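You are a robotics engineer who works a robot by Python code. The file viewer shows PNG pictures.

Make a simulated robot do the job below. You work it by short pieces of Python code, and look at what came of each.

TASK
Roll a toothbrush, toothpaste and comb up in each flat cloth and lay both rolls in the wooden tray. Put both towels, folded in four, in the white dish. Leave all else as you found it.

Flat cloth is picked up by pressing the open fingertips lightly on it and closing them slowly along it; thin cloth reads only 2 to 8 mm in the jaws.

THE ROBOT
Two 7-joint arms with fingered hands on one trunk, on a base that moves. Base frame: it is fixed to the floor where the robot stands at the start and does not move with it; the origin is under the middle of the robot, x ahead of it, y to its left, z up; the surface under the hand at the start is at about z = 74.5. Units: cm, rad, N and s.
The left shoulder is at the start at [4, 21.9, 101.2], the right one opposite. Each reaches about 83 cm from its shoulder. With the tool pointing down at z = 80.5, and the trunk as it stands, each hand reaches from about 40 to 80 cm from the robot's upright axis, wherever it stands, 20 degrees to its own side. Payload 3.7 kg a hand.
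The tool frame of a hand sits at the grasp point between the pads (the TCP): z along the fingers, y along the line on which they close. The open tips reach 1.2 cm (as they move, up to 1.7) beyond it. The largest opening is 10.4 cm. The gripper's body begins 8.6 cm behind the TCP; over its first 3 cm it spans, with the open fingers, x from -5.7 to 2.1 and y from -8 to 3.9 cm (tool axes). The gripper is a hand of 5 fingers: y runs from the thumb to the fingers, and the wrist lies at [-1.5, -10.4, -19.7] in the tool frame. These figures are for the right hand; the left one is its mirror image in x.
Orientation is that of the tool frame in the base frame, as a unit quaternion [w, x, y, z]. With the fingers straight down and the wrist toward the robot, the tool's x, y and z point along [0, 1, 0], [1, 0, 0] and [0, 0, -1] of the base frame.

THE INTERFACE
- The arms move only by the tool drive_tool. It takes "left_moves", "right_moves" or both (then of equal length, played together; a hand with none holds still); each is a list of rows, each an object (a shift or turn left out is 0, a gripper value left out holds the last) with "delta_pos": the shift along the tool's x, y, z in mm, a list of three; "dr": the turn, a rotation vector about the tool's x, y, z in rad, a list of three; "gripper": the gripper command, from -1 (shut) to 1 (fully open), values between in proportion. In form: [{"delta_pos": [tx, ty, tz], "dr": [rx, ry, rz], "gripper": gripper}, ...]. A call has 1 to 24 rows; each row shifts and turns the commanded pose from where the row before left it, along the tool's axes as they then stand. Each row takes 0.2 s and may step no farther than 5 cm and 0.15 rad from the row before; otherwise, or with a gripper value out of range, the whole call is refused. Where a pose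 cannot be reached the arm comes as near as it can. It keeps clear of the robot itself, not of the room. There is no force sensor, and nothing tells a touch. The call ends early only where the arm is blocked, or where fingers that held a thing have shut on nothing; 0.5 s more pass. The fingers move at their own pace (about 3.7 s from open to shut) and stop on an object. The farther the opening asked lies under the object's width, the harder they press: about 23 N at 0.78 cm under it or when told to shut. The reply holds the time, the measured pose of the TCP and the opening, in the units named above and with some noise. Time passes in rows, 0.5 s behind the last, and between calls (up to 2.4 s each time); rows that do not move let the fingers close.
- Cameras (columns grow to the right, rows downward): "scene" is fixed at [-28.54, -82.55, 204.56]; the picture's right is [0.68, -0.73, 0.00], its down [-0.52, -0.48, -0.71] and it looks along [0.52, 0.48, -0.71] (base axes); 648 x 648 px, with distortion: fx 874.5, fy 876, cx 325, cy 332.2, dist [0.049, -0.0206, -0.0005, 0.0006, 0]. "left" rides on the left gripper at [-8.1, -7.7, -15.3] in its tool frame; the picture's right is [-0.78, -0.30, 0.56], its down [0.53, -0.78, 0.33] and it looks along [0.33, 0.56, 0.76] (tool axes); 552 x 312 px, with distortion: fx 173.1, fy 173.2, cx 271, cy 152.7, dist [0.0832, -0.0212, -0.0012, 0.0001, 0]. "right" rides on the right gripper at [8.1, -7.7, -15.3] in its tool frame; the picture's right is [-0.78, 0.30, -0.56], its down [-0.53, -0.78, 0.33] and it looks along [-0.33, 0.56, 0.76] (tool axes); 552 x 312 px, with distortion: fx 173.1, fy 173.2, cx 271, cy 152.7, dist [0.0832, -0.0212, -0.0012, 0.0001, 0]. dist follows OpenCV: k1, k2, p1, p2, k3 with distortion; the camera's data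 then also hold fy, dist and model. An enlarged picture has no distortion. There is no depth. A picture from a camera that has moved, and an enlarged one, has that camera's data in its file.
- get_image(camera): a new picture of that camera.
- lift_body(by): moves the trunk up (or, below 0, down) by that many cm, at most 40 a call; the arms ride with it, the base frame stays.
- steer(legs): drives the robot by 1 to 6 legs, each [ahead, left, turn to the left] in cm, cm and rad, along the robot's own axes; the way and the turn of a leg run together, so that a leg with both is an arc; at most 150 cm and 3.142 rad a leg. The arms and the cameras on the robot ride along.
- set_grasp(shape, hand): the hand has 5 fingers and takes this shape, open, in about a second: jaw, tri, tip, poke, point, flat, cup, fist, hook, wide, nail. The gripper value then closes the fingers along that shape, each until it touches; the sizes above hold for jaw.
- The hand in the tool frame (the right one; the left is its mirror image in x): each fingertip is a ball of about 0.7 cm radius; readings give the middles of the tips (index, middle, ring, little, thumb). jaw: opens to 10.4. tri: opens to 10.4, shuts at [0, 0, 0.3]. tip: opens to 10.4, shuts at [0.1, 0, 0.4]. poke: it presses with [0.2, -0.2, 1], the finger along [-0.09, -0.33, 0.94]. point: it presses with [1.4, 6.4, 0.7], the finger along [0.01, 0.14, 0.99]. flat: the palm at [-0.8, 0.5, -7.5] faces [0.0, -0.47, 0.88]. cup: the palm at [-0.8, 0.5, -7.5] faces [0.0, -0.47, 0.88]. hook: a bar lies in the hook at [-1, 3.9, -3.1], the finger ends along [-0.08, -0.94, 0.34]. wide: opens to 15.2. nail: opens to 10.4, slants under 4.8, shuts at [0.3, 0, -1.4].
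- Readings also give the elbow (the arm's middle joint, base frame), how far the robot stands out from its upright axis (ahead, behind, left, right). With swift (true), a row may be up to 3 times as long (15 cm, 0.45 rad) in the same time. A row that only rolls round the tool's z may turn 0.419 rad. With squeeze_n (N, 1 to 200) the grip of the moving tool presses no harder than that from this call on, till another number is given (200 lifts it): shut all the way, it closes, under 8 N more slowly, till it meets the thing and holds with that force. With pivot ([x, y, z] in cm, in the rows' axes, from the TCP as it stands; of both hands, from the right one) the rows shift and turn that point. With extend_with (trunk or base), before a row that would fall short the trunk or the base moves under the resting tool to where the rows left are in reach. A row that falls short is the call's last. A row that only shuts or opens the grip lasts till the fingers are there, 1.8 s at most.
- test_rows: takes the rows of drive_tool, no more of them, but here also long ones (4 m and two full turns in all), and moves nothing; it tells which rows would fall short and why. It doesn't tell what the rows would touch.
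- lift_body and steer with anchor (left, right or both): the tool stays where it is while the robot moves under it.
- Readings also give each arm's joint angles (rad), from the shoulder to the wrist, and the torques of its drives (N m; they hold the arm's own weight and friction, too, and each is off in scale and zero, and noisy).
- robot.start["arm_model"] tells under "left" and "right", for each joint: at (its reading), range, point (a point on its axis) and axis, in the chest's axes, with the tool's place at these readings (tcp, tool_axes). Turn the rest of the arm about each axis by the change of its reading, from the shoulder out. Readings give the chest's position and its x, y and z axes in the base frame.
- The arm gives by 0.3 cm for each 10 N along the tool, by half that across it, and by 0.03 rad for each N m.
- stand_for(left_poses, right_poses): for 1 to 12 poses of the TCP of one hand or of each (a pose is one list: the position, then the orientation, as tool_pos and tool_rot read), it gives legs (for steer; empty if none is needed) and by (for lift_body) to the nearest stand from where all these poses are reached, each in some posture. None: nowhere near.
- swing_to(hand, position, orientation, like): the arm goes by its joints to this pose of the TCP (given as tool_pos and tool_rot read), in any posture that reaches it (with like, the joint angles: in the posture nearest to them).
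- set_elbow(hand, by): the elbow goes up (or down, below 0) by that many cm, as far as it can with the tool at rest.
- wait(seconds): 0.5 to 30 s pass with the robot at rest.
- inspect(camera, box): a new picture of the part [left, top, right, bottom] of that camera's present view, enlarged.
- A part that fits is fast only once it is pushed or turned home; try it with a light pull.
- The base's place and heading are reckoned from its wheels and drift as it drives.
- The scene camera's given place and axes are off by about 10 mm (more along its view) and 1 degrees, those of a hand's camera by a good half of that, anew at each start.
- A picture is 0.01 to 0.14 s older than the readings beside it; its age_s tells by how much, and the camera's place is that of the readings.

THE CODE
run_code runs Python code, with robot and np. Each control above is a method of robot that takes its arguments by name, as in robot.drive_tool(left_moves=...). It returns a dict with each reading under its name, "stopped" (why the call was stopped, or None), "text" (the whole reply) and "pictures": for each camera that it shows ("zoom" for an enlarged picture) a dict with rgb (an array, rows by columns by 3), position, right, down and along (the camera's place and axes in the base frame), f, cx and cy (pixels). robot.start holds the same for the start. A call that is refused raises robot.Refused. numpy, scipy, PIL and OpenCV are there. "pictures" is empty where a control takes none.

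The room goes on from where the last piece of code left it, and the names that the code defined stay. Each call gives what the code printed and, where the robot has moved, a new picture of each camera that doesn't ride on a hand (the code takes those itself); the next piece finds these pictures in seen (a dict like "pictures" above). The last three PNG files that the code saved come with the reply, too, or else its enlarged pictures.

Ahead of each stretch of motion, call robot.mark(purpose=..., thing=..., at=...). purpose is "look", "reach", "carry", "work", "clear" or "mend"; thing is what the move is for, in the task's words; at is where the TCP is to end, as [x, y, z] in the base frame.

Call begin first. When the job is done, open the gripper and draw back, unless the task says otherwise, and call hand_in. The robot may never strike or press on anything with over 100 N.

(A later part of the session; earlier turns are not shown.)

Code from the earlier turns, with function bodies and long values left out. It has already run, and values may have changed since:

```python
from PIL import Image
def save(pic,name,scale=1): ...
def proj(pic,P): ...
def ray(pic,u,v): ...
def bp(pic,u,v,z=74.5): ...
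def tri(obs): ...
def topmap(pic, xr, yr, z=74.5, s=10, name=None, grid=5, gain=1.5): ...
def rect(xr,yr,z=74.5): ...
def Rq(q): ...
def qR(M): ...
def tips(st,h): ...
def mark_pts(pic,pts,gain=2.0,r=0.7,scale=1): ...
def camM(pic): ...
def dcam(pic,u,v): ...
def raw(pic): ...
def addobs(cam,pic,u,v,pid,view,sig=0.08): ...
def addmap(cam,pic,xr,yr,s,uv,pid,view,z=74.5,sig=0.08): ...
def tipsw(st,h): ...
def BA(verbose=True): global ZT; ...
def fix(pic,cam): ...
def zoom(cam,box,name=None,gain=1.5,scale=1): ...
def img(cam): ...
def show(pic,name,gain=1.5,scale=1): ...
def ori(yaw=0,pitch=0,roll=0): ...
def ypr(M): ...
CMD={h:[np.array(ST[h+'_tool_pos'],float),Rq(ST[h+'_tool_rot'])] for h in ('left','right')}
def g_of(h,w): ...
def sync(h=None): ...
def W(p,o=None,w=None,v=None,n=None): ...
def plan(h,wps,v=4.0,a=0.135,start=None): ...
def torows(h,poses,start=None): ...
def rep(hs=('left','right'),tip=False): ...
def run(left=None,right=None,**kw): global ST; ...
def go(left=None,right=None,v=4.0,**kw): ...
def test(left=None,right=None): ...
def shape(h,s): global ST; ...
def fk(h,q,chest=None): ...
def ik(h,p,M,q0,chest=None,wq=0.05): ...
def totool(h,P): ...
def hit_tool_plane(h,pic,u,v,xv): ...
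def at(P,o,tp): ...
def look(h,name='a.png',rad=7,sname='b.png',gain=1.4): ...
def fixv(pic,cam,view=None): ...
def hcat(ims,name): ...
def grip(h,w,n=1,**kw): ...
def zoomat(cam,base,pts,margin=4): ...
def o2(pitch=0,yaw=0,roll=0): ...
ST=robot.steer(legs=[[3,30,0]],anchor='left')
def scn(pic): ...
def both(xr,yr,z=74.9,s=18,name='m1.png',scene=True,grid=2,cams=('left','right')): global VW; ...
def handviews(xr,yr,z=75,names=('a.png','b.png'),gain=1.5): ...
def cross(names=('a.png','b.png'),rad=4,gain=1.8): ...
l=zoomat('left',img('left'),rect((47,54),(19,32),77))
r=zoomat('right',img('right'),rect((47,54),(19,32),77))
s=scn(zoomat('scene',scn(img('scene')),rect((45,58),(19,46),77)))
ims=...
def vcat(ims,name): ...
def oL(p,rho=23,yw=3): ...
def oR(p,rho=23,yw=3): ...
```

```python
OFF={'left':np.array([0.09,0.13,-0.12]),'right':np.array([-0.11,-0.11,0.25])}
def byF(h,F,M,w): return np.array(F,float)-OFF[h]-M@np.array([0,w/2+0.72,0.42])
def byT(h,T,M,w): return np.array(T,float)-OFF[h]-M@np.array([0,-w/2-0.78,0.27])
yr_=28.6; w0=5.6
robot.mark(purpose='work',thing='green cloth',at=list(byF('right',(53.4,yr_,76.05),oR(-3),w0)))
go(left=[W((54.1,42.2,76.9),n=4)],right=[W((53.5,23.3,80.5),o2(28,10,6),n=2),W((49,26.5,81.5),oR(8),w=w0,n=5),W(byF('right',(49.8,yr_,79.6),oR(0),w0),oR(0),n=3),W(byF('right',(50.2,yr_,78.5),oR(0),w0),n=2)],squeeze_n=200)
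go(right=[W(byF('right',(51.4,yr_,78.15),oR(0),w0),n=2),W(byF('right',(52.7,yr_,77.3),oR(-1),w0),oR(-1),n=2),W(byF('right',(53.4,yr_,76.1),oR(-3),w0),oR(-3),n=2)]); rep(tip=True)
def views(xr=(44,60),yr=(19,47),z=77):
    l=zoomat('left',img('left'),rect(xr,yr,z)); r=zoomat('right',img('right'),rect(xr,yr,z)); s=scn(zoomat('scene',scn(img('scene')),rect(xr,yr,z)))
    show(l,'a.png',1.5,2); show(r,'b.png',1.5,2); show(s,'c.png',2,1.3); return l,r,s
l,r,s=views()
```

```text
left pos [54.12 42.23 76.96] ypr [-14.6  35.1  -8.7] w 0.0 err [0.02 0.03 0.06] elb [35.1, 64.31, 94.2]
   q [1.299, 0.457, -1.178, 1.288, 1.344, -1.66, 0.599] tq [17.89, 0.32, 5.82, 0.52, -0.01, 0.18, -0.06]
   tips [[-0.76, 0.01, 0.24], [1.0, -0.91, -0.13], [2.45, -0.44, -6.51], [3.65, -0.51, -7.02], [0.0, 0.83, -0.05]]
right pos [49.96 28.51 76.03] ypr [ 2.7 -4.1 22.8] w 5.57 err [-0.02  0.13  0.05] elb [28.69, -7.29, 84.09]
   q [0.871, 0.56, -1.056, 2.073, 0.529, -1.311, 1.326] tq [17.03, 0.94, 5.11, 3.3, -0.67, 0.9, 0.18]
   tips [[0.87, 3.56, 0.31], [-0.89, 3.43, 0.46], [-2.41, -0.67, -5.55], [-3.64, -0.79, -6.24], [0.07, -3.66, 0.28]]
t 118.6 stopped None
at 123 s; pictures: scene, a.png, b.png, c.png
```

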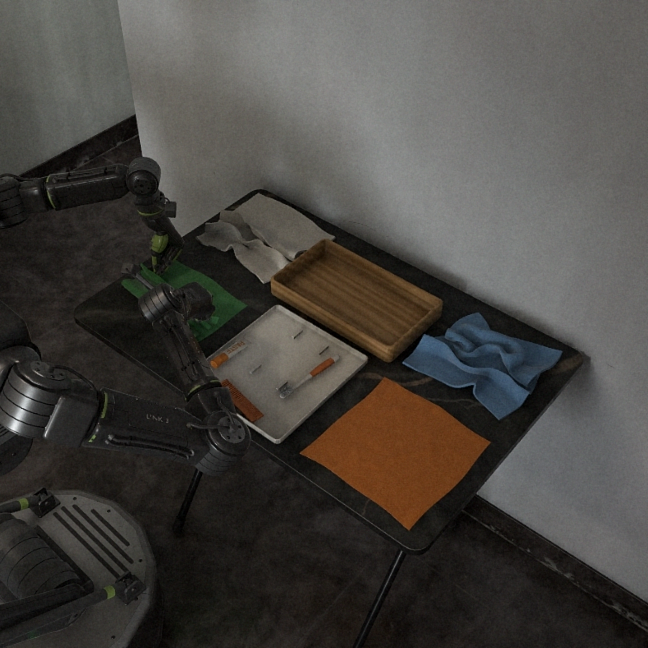

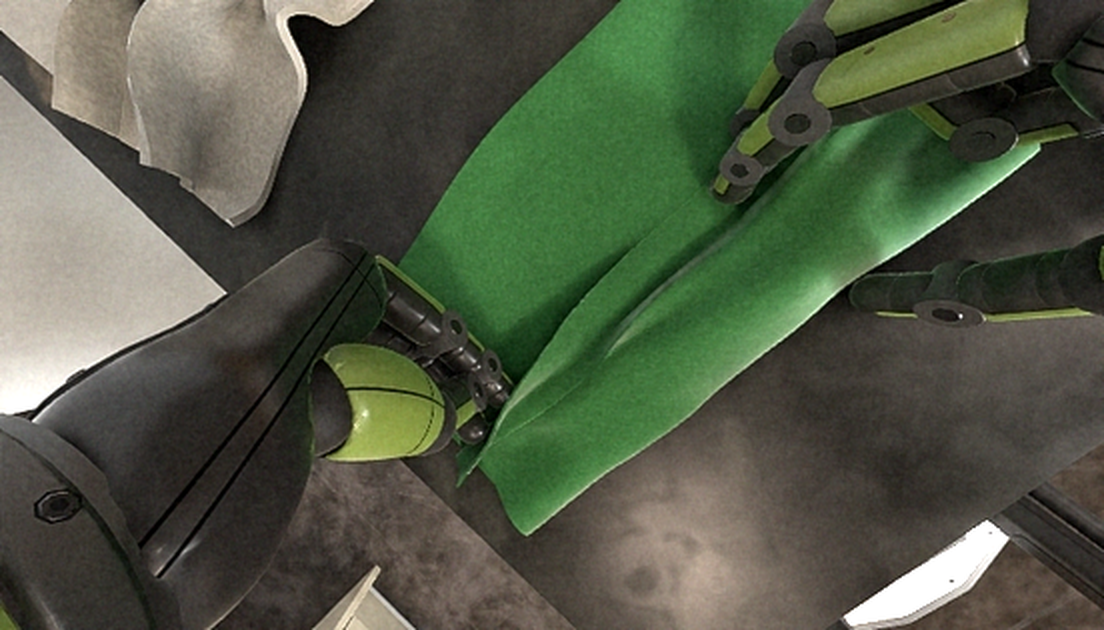

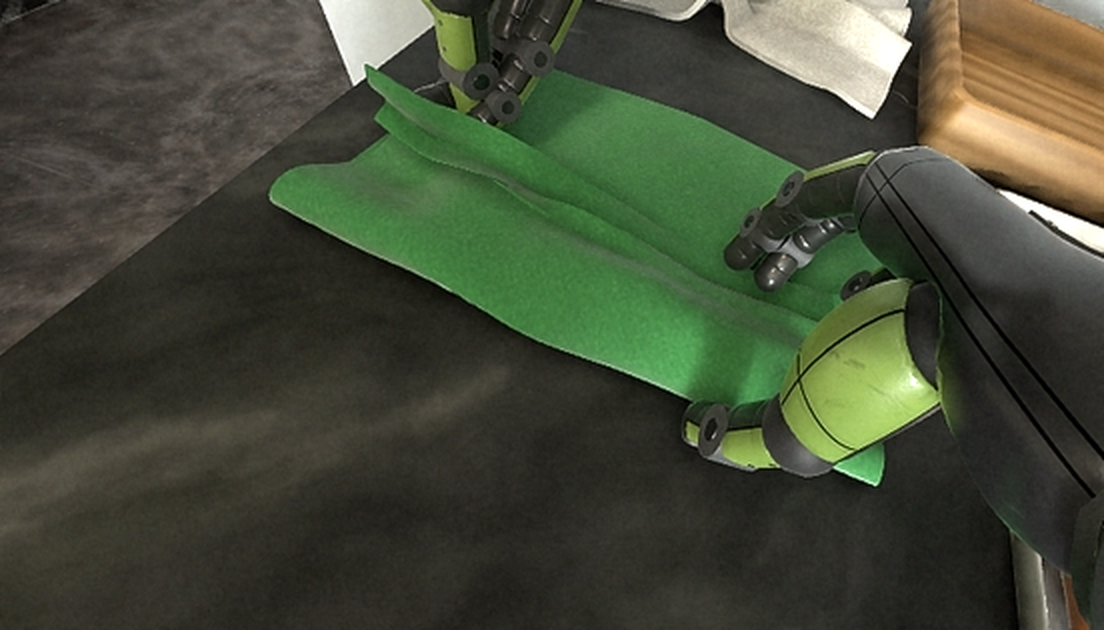

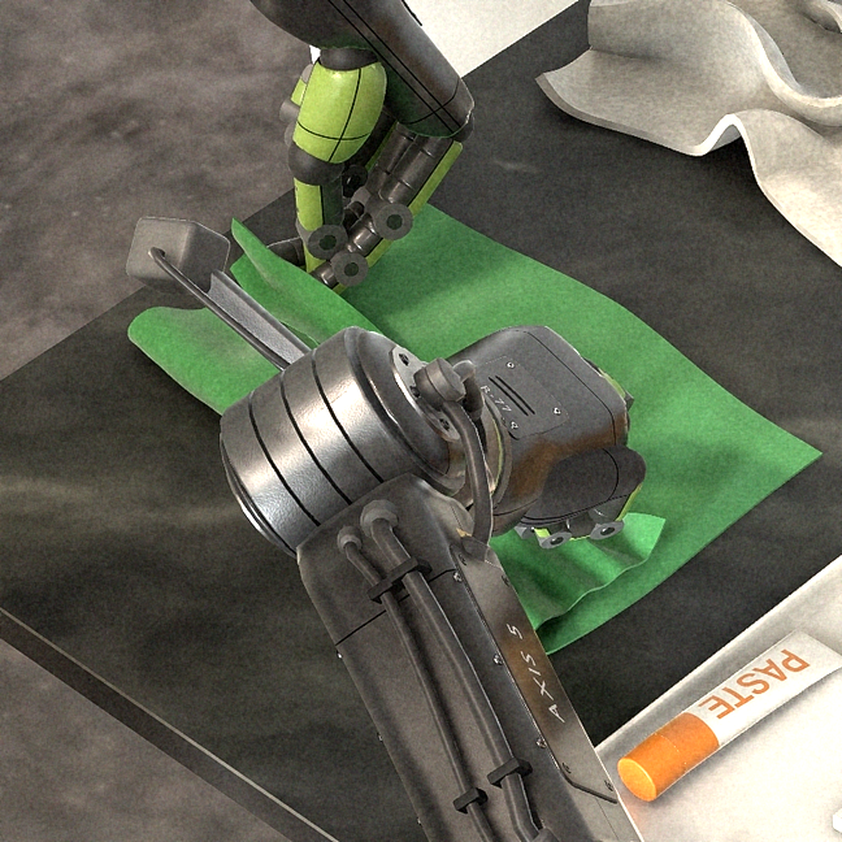

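```python
yl_=38.2; w1=6.2
robot.mark(purpose='work',thing='green cloth',at=list(byF('left',(50.3,39.5,80),oL(0),w1)))
go(left=[W((54.6,42.2,80.5),o2(30,-10,-6),w=2,n=3),W((49,41,82),oL(8),w=w1,n=5),W(byF('left',(50.0,39.5,80.0),oL(0),w1),oL(0),n=3)]); rep(tip=True)
both((44,60),(19,48),z=76,s=36,name=None,grid=1)
vcat([topmap(fixv(VW['left'],'left'),(45,57),(19,48),z=76,s=36,grid=1,gain=1.3),topmap(fixv(VW['right'],'right'),(45,57),(19,48),z=76,s=36,grid=1,gain=1.3)],'m1.png')
show(VW['right'],'b.png',1.5,2); print([VW[c]['position'] for c in VW])
```

```text
left pos [46.15 39.8  80.43] ypr [ -2.6  -1.3 -23.2] w 6.34 err [0.05 0.08 0.  ] elb [25.0, 75.81, 90.91]
   q [1.012, 0.906, -1.058, 2.279, 0.831, -1.251, 1.361] tq [11.9, 3.06, 6.0, 0.75, -0.72, 0.63, -0.06]
   tips [[-0.83, 3.86, 0.39], [0.89, 3.81, 0.38], [2.5, -0.7, -5.51], [3.52, -0.83, -6.21], [-0.01, -3.85, 0.33]]
right pos [49.98 28.52 76.02] ypr [ 2.7 -4.1 22.8] w 5.58 err [-0.    0.14  0.04] elb [28.69, -7.29, 84.09]
   q [0.873, 0.56, -1.054, 2.07, 0.532, -1.312, 1.325] tq [17.49, 0.03, 5.33, 3.29, -0.56, 0.82, 0.12]
   tips [[0.87, 3.56, 0.31], [-0.89, 3.43, 0.46], [-2.41, -0.67, -5.55], [-3.64, -0.79, -6.24], [0.07, -3.66, 0.28]]
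t 125.7 stopped None
[array([38.094, 38.695, 97.055]), array([40.262, 30.064, 93.016]), array([-28.01 , -82.153, 203.369])]
at 126 s; pictures: scene, m1.png, b.png
```

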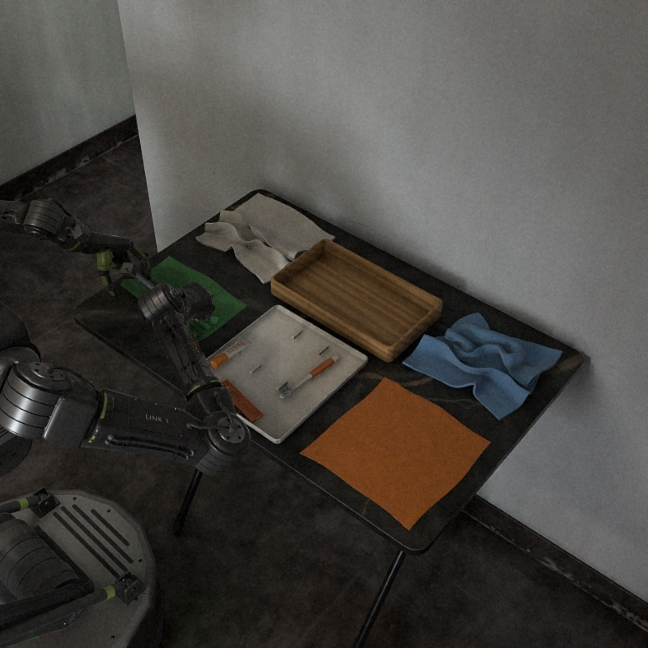

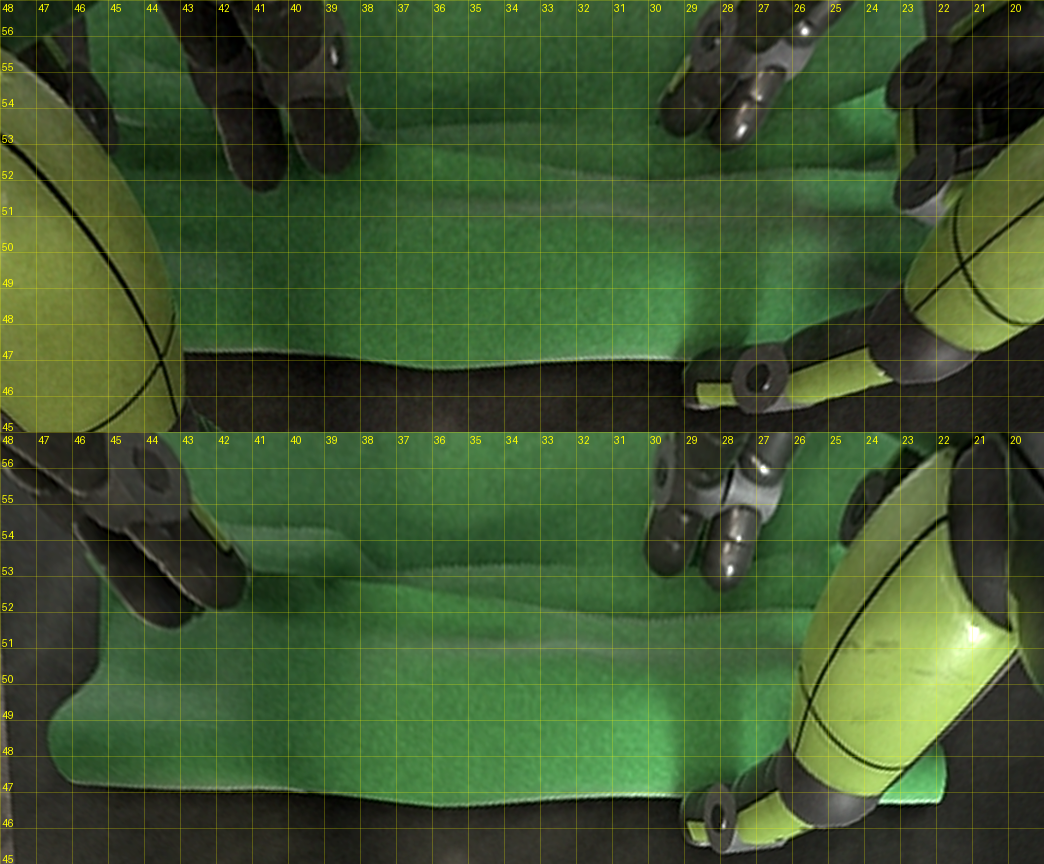

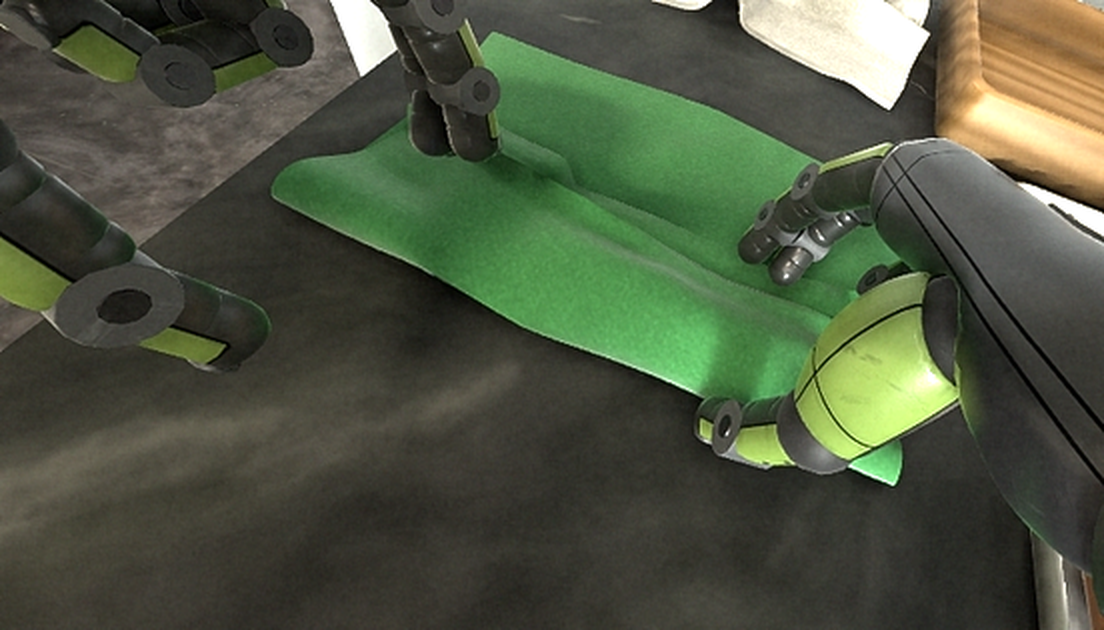

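```python
robot.mark(purpose='work',thing='green cloth',at=list(byF('left',(54.1,yl_,76.05),oL(-3),w1)))
go(left=[W(byF('left',(52.2,38.8,78.4),oL(0),w1),n=2),W(byF('left',(53.6,yl_,77.3),oL(-1),w1),oL(-1),n=2),W(byF('left',(54.1,yl_,76.1),oL(-3),w1),oL(-3),n=2)])
pL=CMD['left'][0]; pR=CMD['right'][0]
go(left=[W(pL+[0,0,-0.08],oL(-5),w=0,n=8)],right=[W(pR+[0,0,-0.08],oR(-5),w=0,n=8)],squeeze_n=8); rep(tip=True)
print(tips(ST,'left')[[0,1,4]]+OFF['left'],tips(ST,'right')[[0,1,4]]+OFF['right'])
l,r,s=views()
```

```text
left pos [50.27 38.4  76.47] ypr [ -2.9  -6.  -22.8] w 3.06 err [ 0.09 -0.02  0.22] elb [25.59, 74.0, 88.2]
   q [0.929, 0.822, -1.108, 2.136, 0.635, -1.122, 1.318] tq [11.82, 2.68, 4.81, 0.8, -0.43, 0.23, -0.15]
   tips [[-0.94, 1.18, 0.5], [0.95, 2.32, 0.39], [2.5, -0.7, -5.51], [3.52, -0.83, -6.21], [-0.01, -3.25, 0.28]]
right pos [49.98 28.58 76.18] ypr [ 2.7 -6.3 22.6] w 1.56 err [-0.    0.2   0.28] elb [28.5, -7.31, 83.81]
   q [0.864, 0.562, -1.061, 2.087, 0.483, -1.304, 1.332] tq [15.1, 0.65, 3.87, 3.15, -0.26, 0.19, 0.07]
   tips [[0.92, 0.75, 0.52], [-0.96, 0.85, 0.48], [-2.41, -0.67, -5.55], [-3.64, -0.79, -6.24], [0.03, -2.94, 0.35]]
t 129.5 stopped None
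[[51.488 37.41  76.377]
 [52.777 39.132 75.867]
 [47.152 38.577 75.759]] [[50.579 29.554 76.386]
 [50.836 27.813 75.717]
 [46.978 28.495 75.796]]
at 133 s; pictures: scene, a.png, b.png, c.png
```

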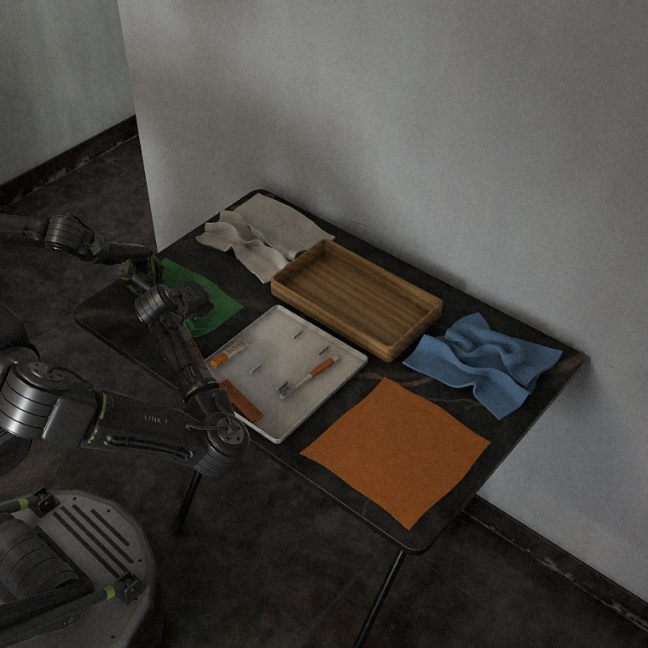

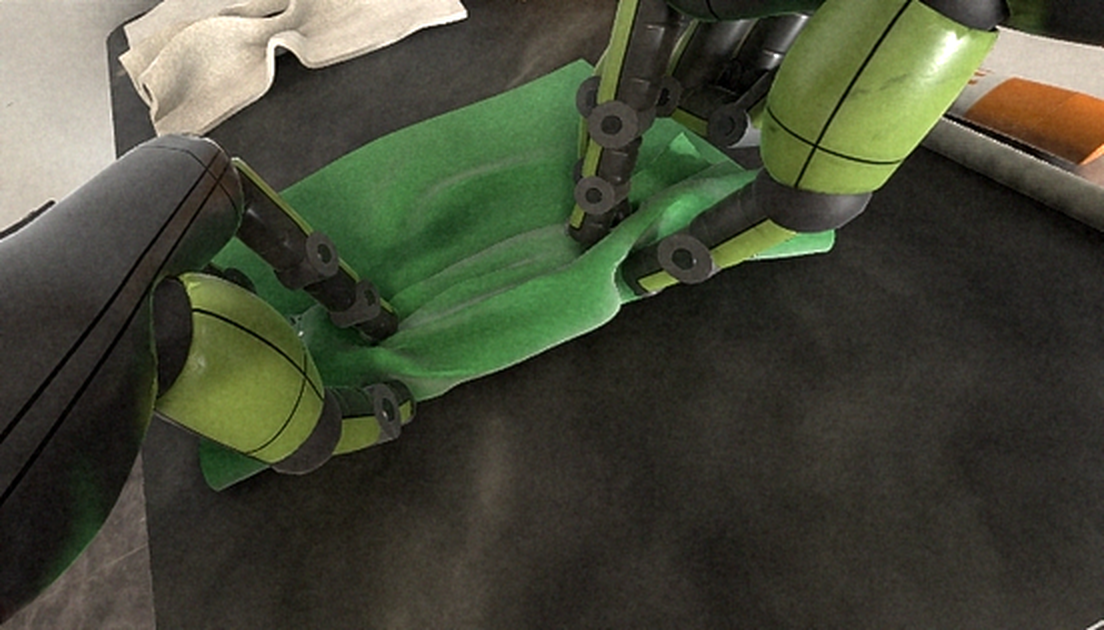

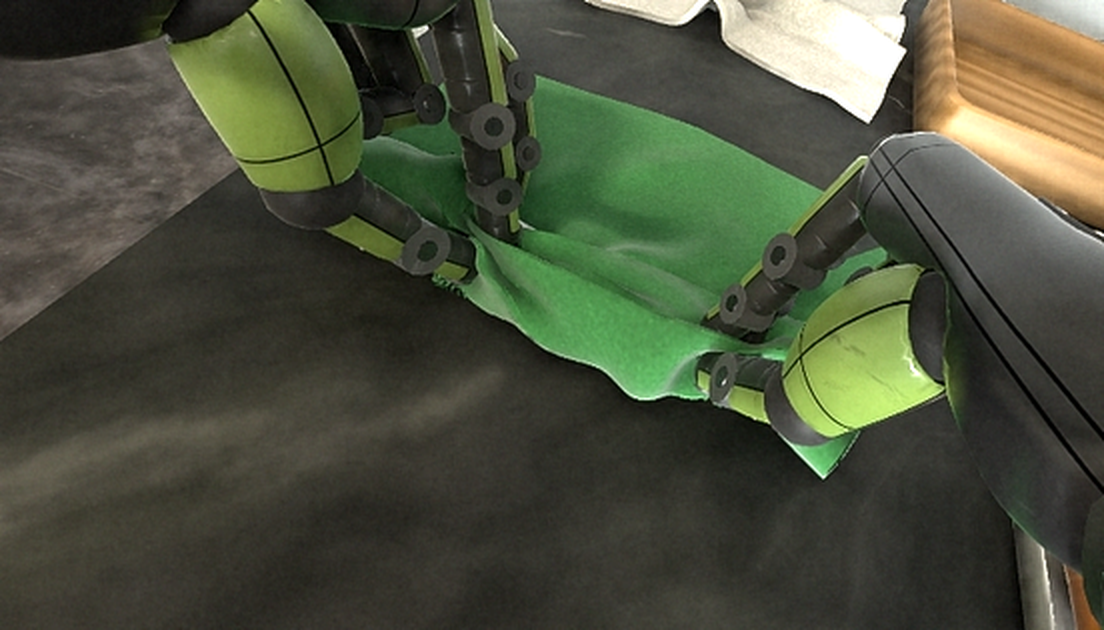

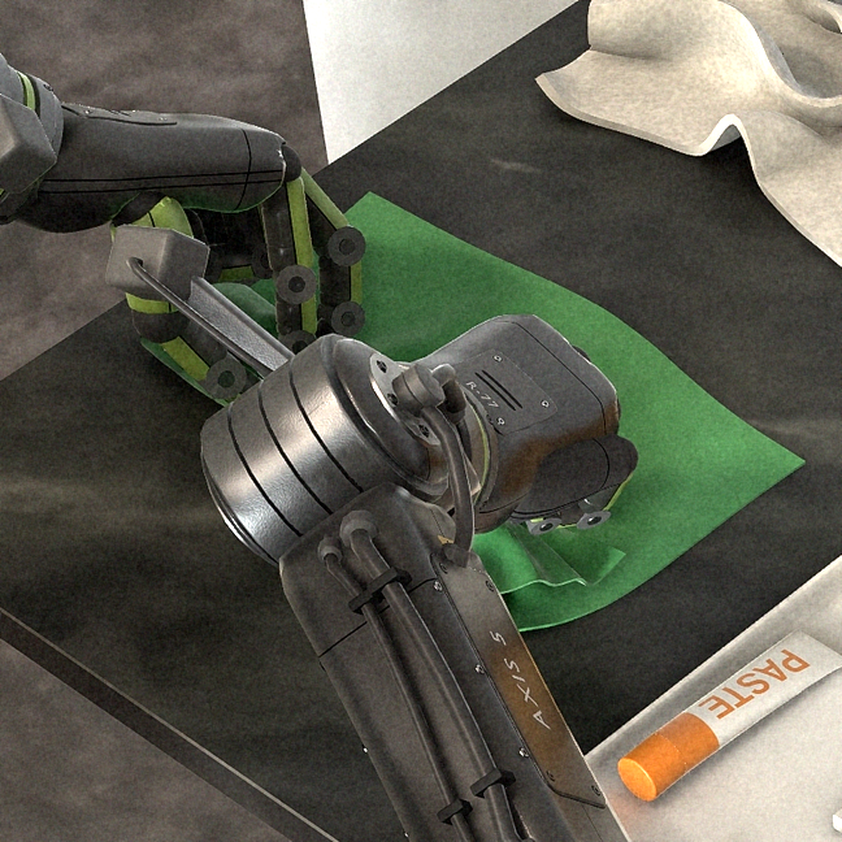

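```python
r=zoomat('right',img('right'),rect((45,53),(35,43),76),margin=2); show(r,'b.png',2,2)
l=zoomat('left',img('left'),rect((45,54),(24,33),76),margin=2); show(l,'a.png',2,2)
l2=zoomat('left',img('left'),rect((45,55),(34,45),76),margin=2); show(l2,'c.png',2,2)
```

```text
at 140 s; pictures: b.png, a.png, c.png
```

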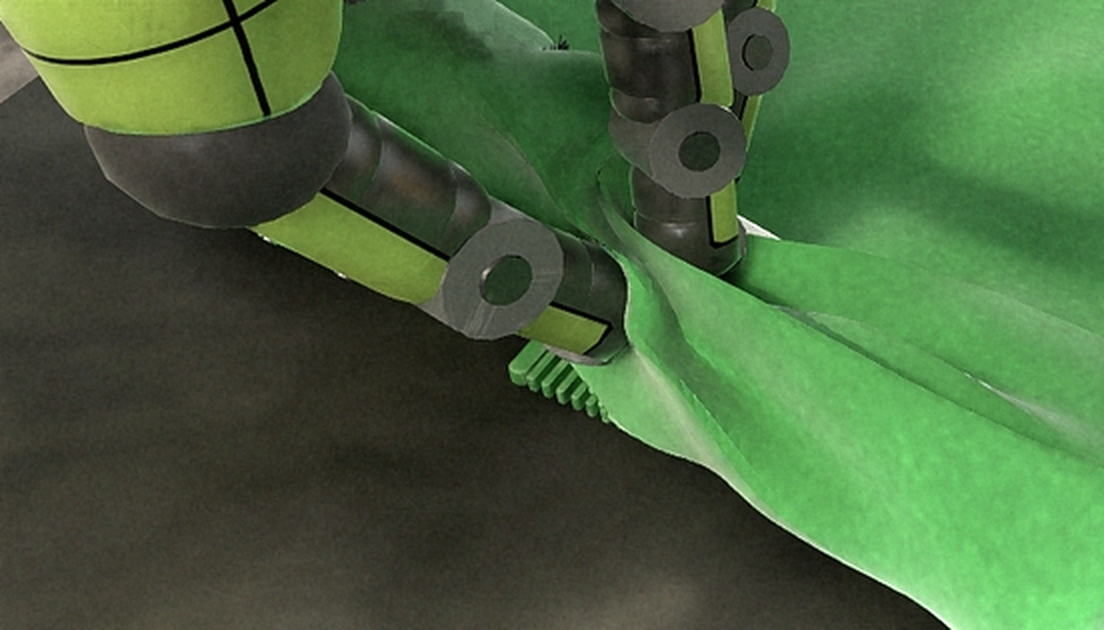

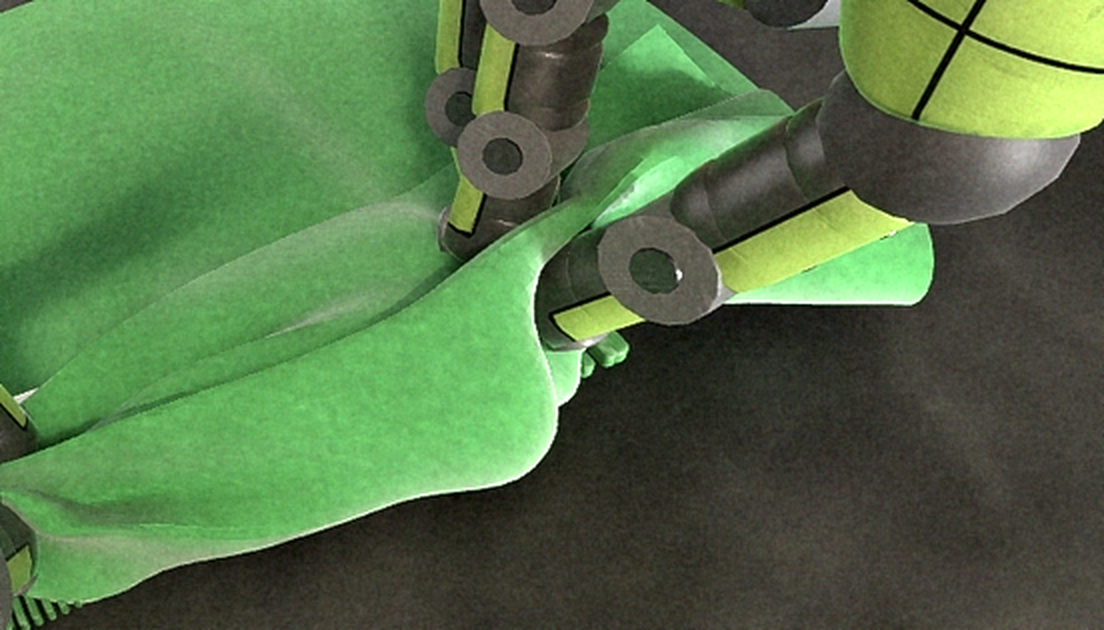

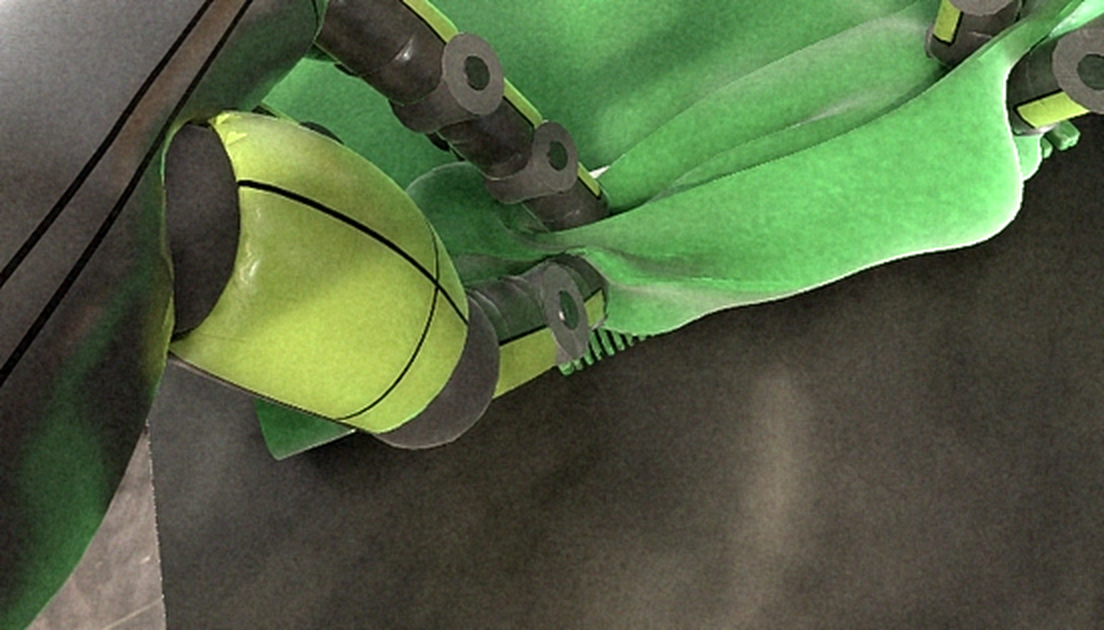

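```python
robot.mark(purpose='mend',thing='green cloth',at=list(CMD['left'][0]))
go(left=[W(None,w=6.2,n=8)],right=[W(None,w=5.6,n=8)],squeeze_n=8); rep(tip=True)
r=zoomat('right',img('right'),rect((45,55),(28,45),76),margin=2); show(r,'b.png',2,2)
l=zoomat('left',img('left'),rect((45,55),(22,38),76),margin=2); show(l,'a.png',2,2)
```

```text
left pos [50.18 38.46 76.47] ypr [ -2.8  -5.9 -22.9] w 5.94 err [-0.    0.04  0.22] elb [25.61, 74.01, 88.41]
   q [0.937, 0.827, -1.121, 2.136, 0.637, -1.117, 1.326] tq [11.5, 3.04, 5.03, 0.45, -0.71, 0.19, -0.19]
   tips [[-0.93, 3.79, 0.42], [0.93, 3.74, 0.41], [2.49, -0.73, -5.65], [3.52, -0.83, -6.21], [0.05, -3.74, 0.23]]
right pos [49.96 28.56 76.11] ypr [ 2.7 -6.2 22.6] w 5.39 err [-0.02  0.18  0.21] elb [28.5, -7.39, 83.91]
   q [0.86, 0.564, -1.063, 2.086, 0.483, -1.302, 1.33] tq [15.34, 1.7, 4.4, 2.79, -0.54, 0.4, 0.04]
   tips [[0.93, 3.51, 0.43], [-0.9, 3.47, 0.38], [-2.49, -0.73, -5.45], [-3.64, -0.79, -6.24], [0.01, -3.56, 0.32]]
t 143.7 stopped None
at 144 s; pictures: scene, b.png, a.png
```

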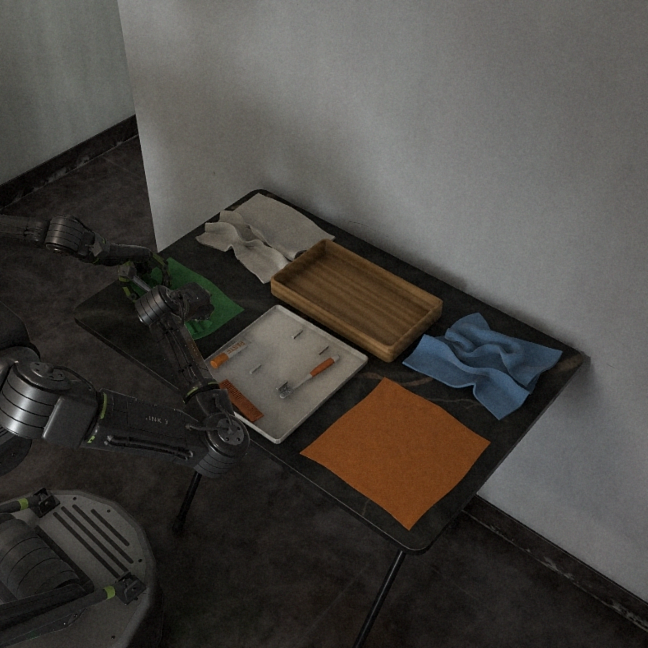

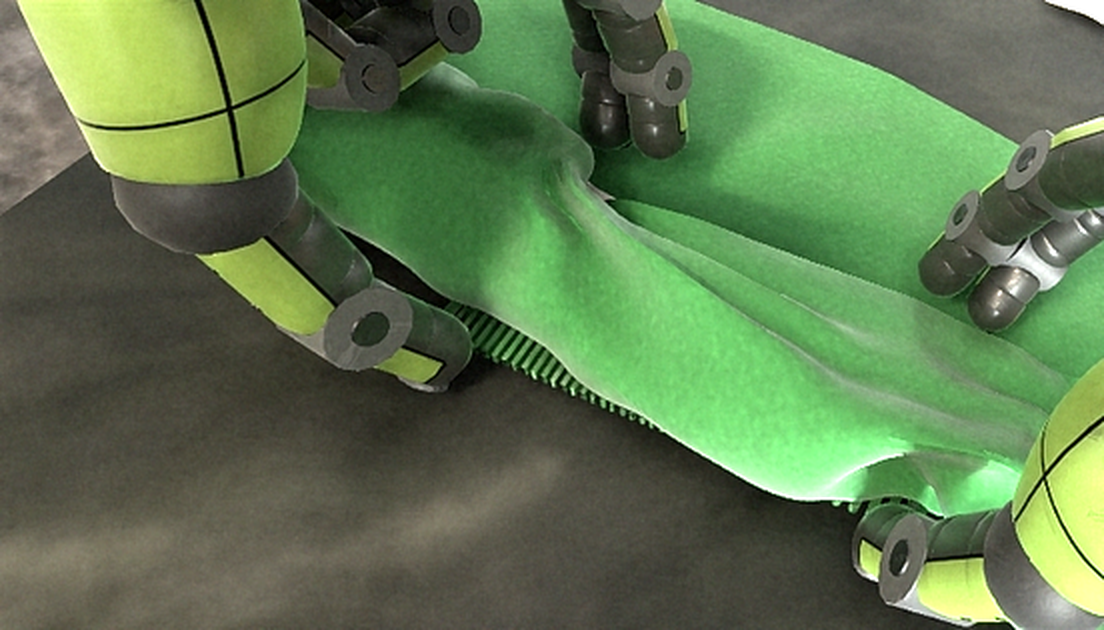

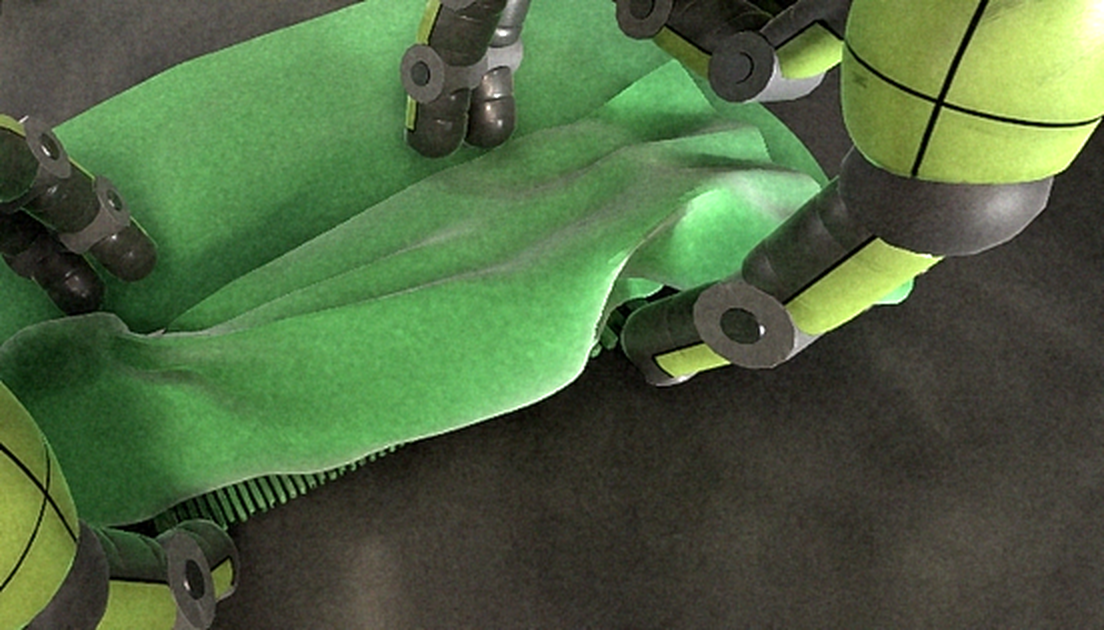

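```python
robot.mark(purpose='look',thing='green comb',at=[48,41,80])
pL=CMD['left'][0]; pR=CMD['right'][0]
go(left=[W(pL+[-0.2,0.3,3.0],n=3),W((49,41.5,81.5),o2(-30,-15,-12),n=4)],right=[W(pR+[-0.2,-0.3,3.0],n=3),W((49,23.5,81.2),o2(-30,15,12),n=4)]); rep()
r=zoomat('right',img('right'),rect((45,53),(25,42),75.5),margin=2); show(r,'b.png',2,2)
l=zoomat('left',img('left'),rect((45,53),(24,41),75.5),margin=2); show(l,'a.png',2,2)
s=scn(zoomat('scene',scn(img('scene')),rect((44,58),(20,46),76))); show(s,'c.png',2,1.5)
```

```text
left pos [49.03 41.57 81.52] ypr [-17.4 -31.9  -3.2] w 6.39 err [0.03 0.07 0.02] elb [21.88, 77.39, 89.7]
   q [0.883, 0.986, -1.173, 2.391, 0.117, -1.059, 1.239] tq [11.21, 3.12, 6.03, 1.09, -0.9, 0.36, -0.02]
right pos [48.99 23.68 81.31] ypr [ 17.6 -31.9   2.8] w 5.67 err [-0.01  0.18  0.11] elb [25.59, -12.6, 86.11]
   q [0.862, 0.768, -1.171, 2.358, 0.059, -1.229, 1.187] tq [15.02, 2.16, 5.16, 2.98, -1.08, 0.54, 0.15]
t 145.9 stopped None
at 146 s; pictures: scene, b.png, a.png, c.png
```

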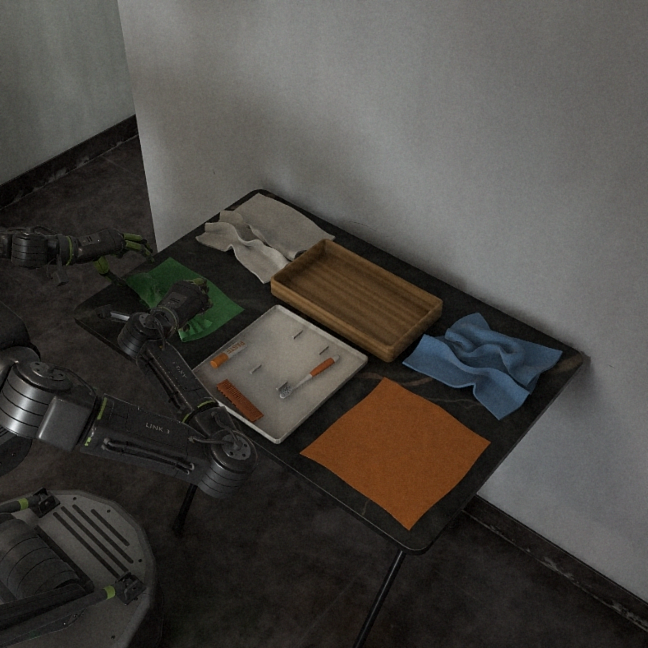

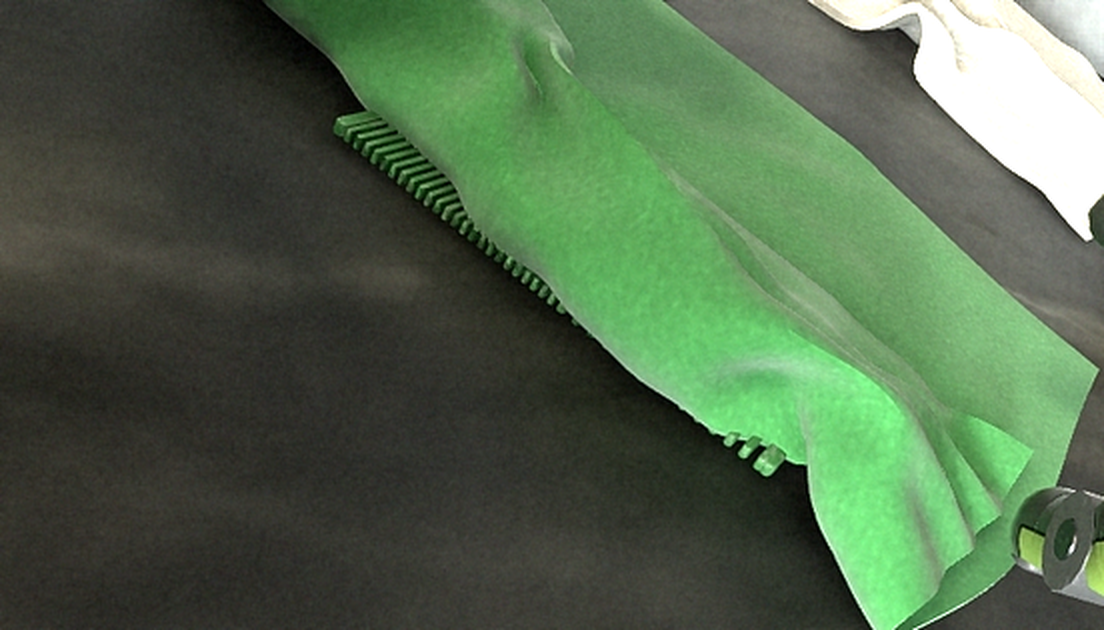

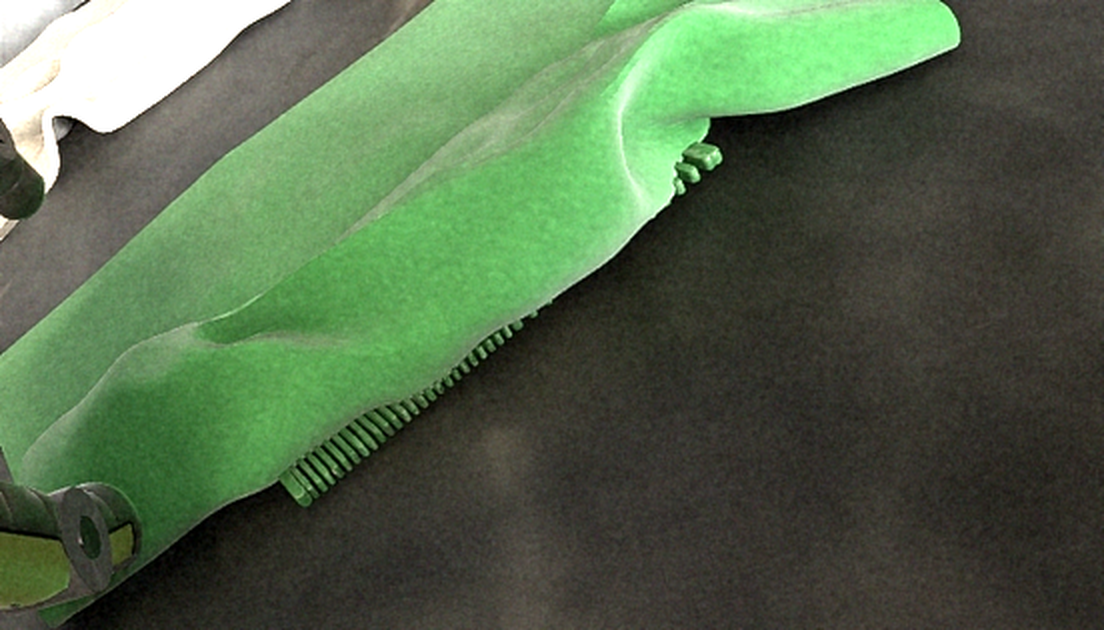

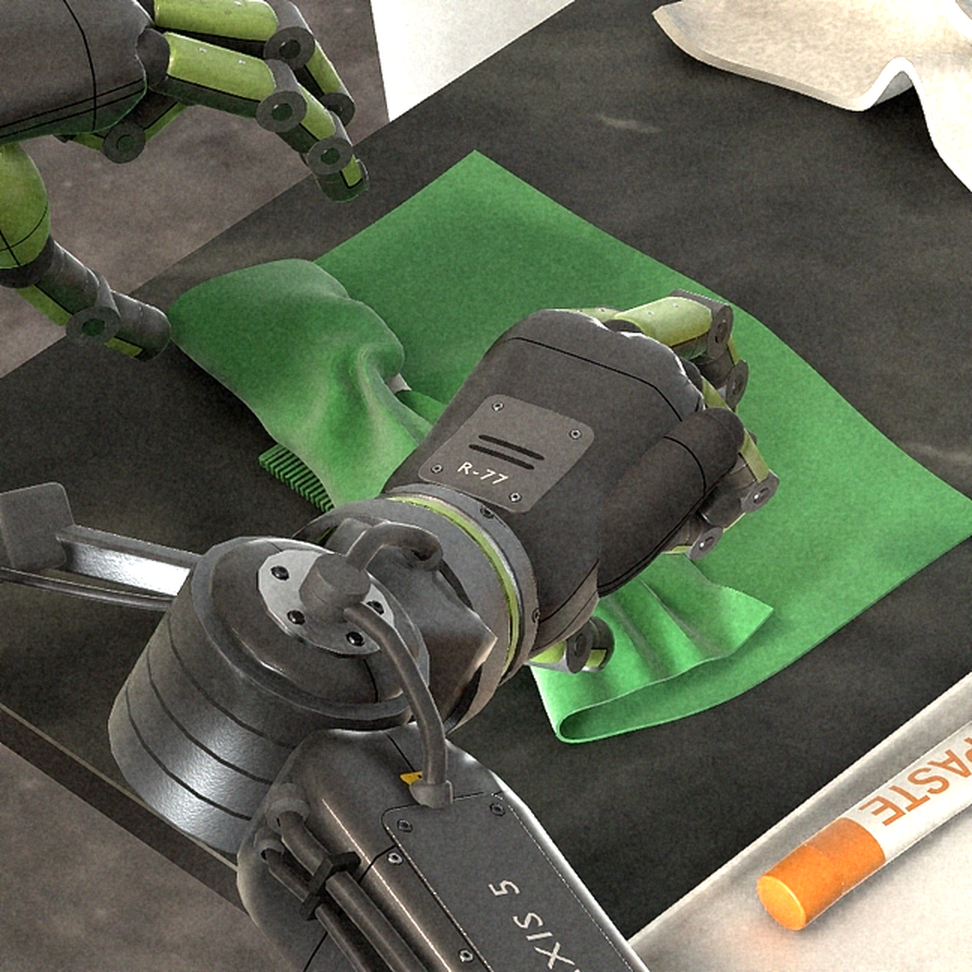

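```python
r=zoomat('right',img('right'),rect((46,50),(26,31),75.3),margin=2); l=zoomat('left',img('left'),rect((46,50),(35,41),75.3),margin=2)
r2=zoomat('right',img('right'),rect((46,50),(35,41),75.3),margin=2); l2=zoomat('left',img('left'),rect((46,50),(26,31),75.3),margin=2)
hcat([show(r,None,1.6,1.5),show(l2,None,1.6,1.5)],'a.png'); hcat([show(r2,None,2,1.5),show(l,None,2,1.5)],'b.png')
both((44,64),(19,48),z=75.3,s=28,name='m1.png',grid=1,scene=False)
```

```text
at 146 s; pictures: a.png, b.png, m1.png
```

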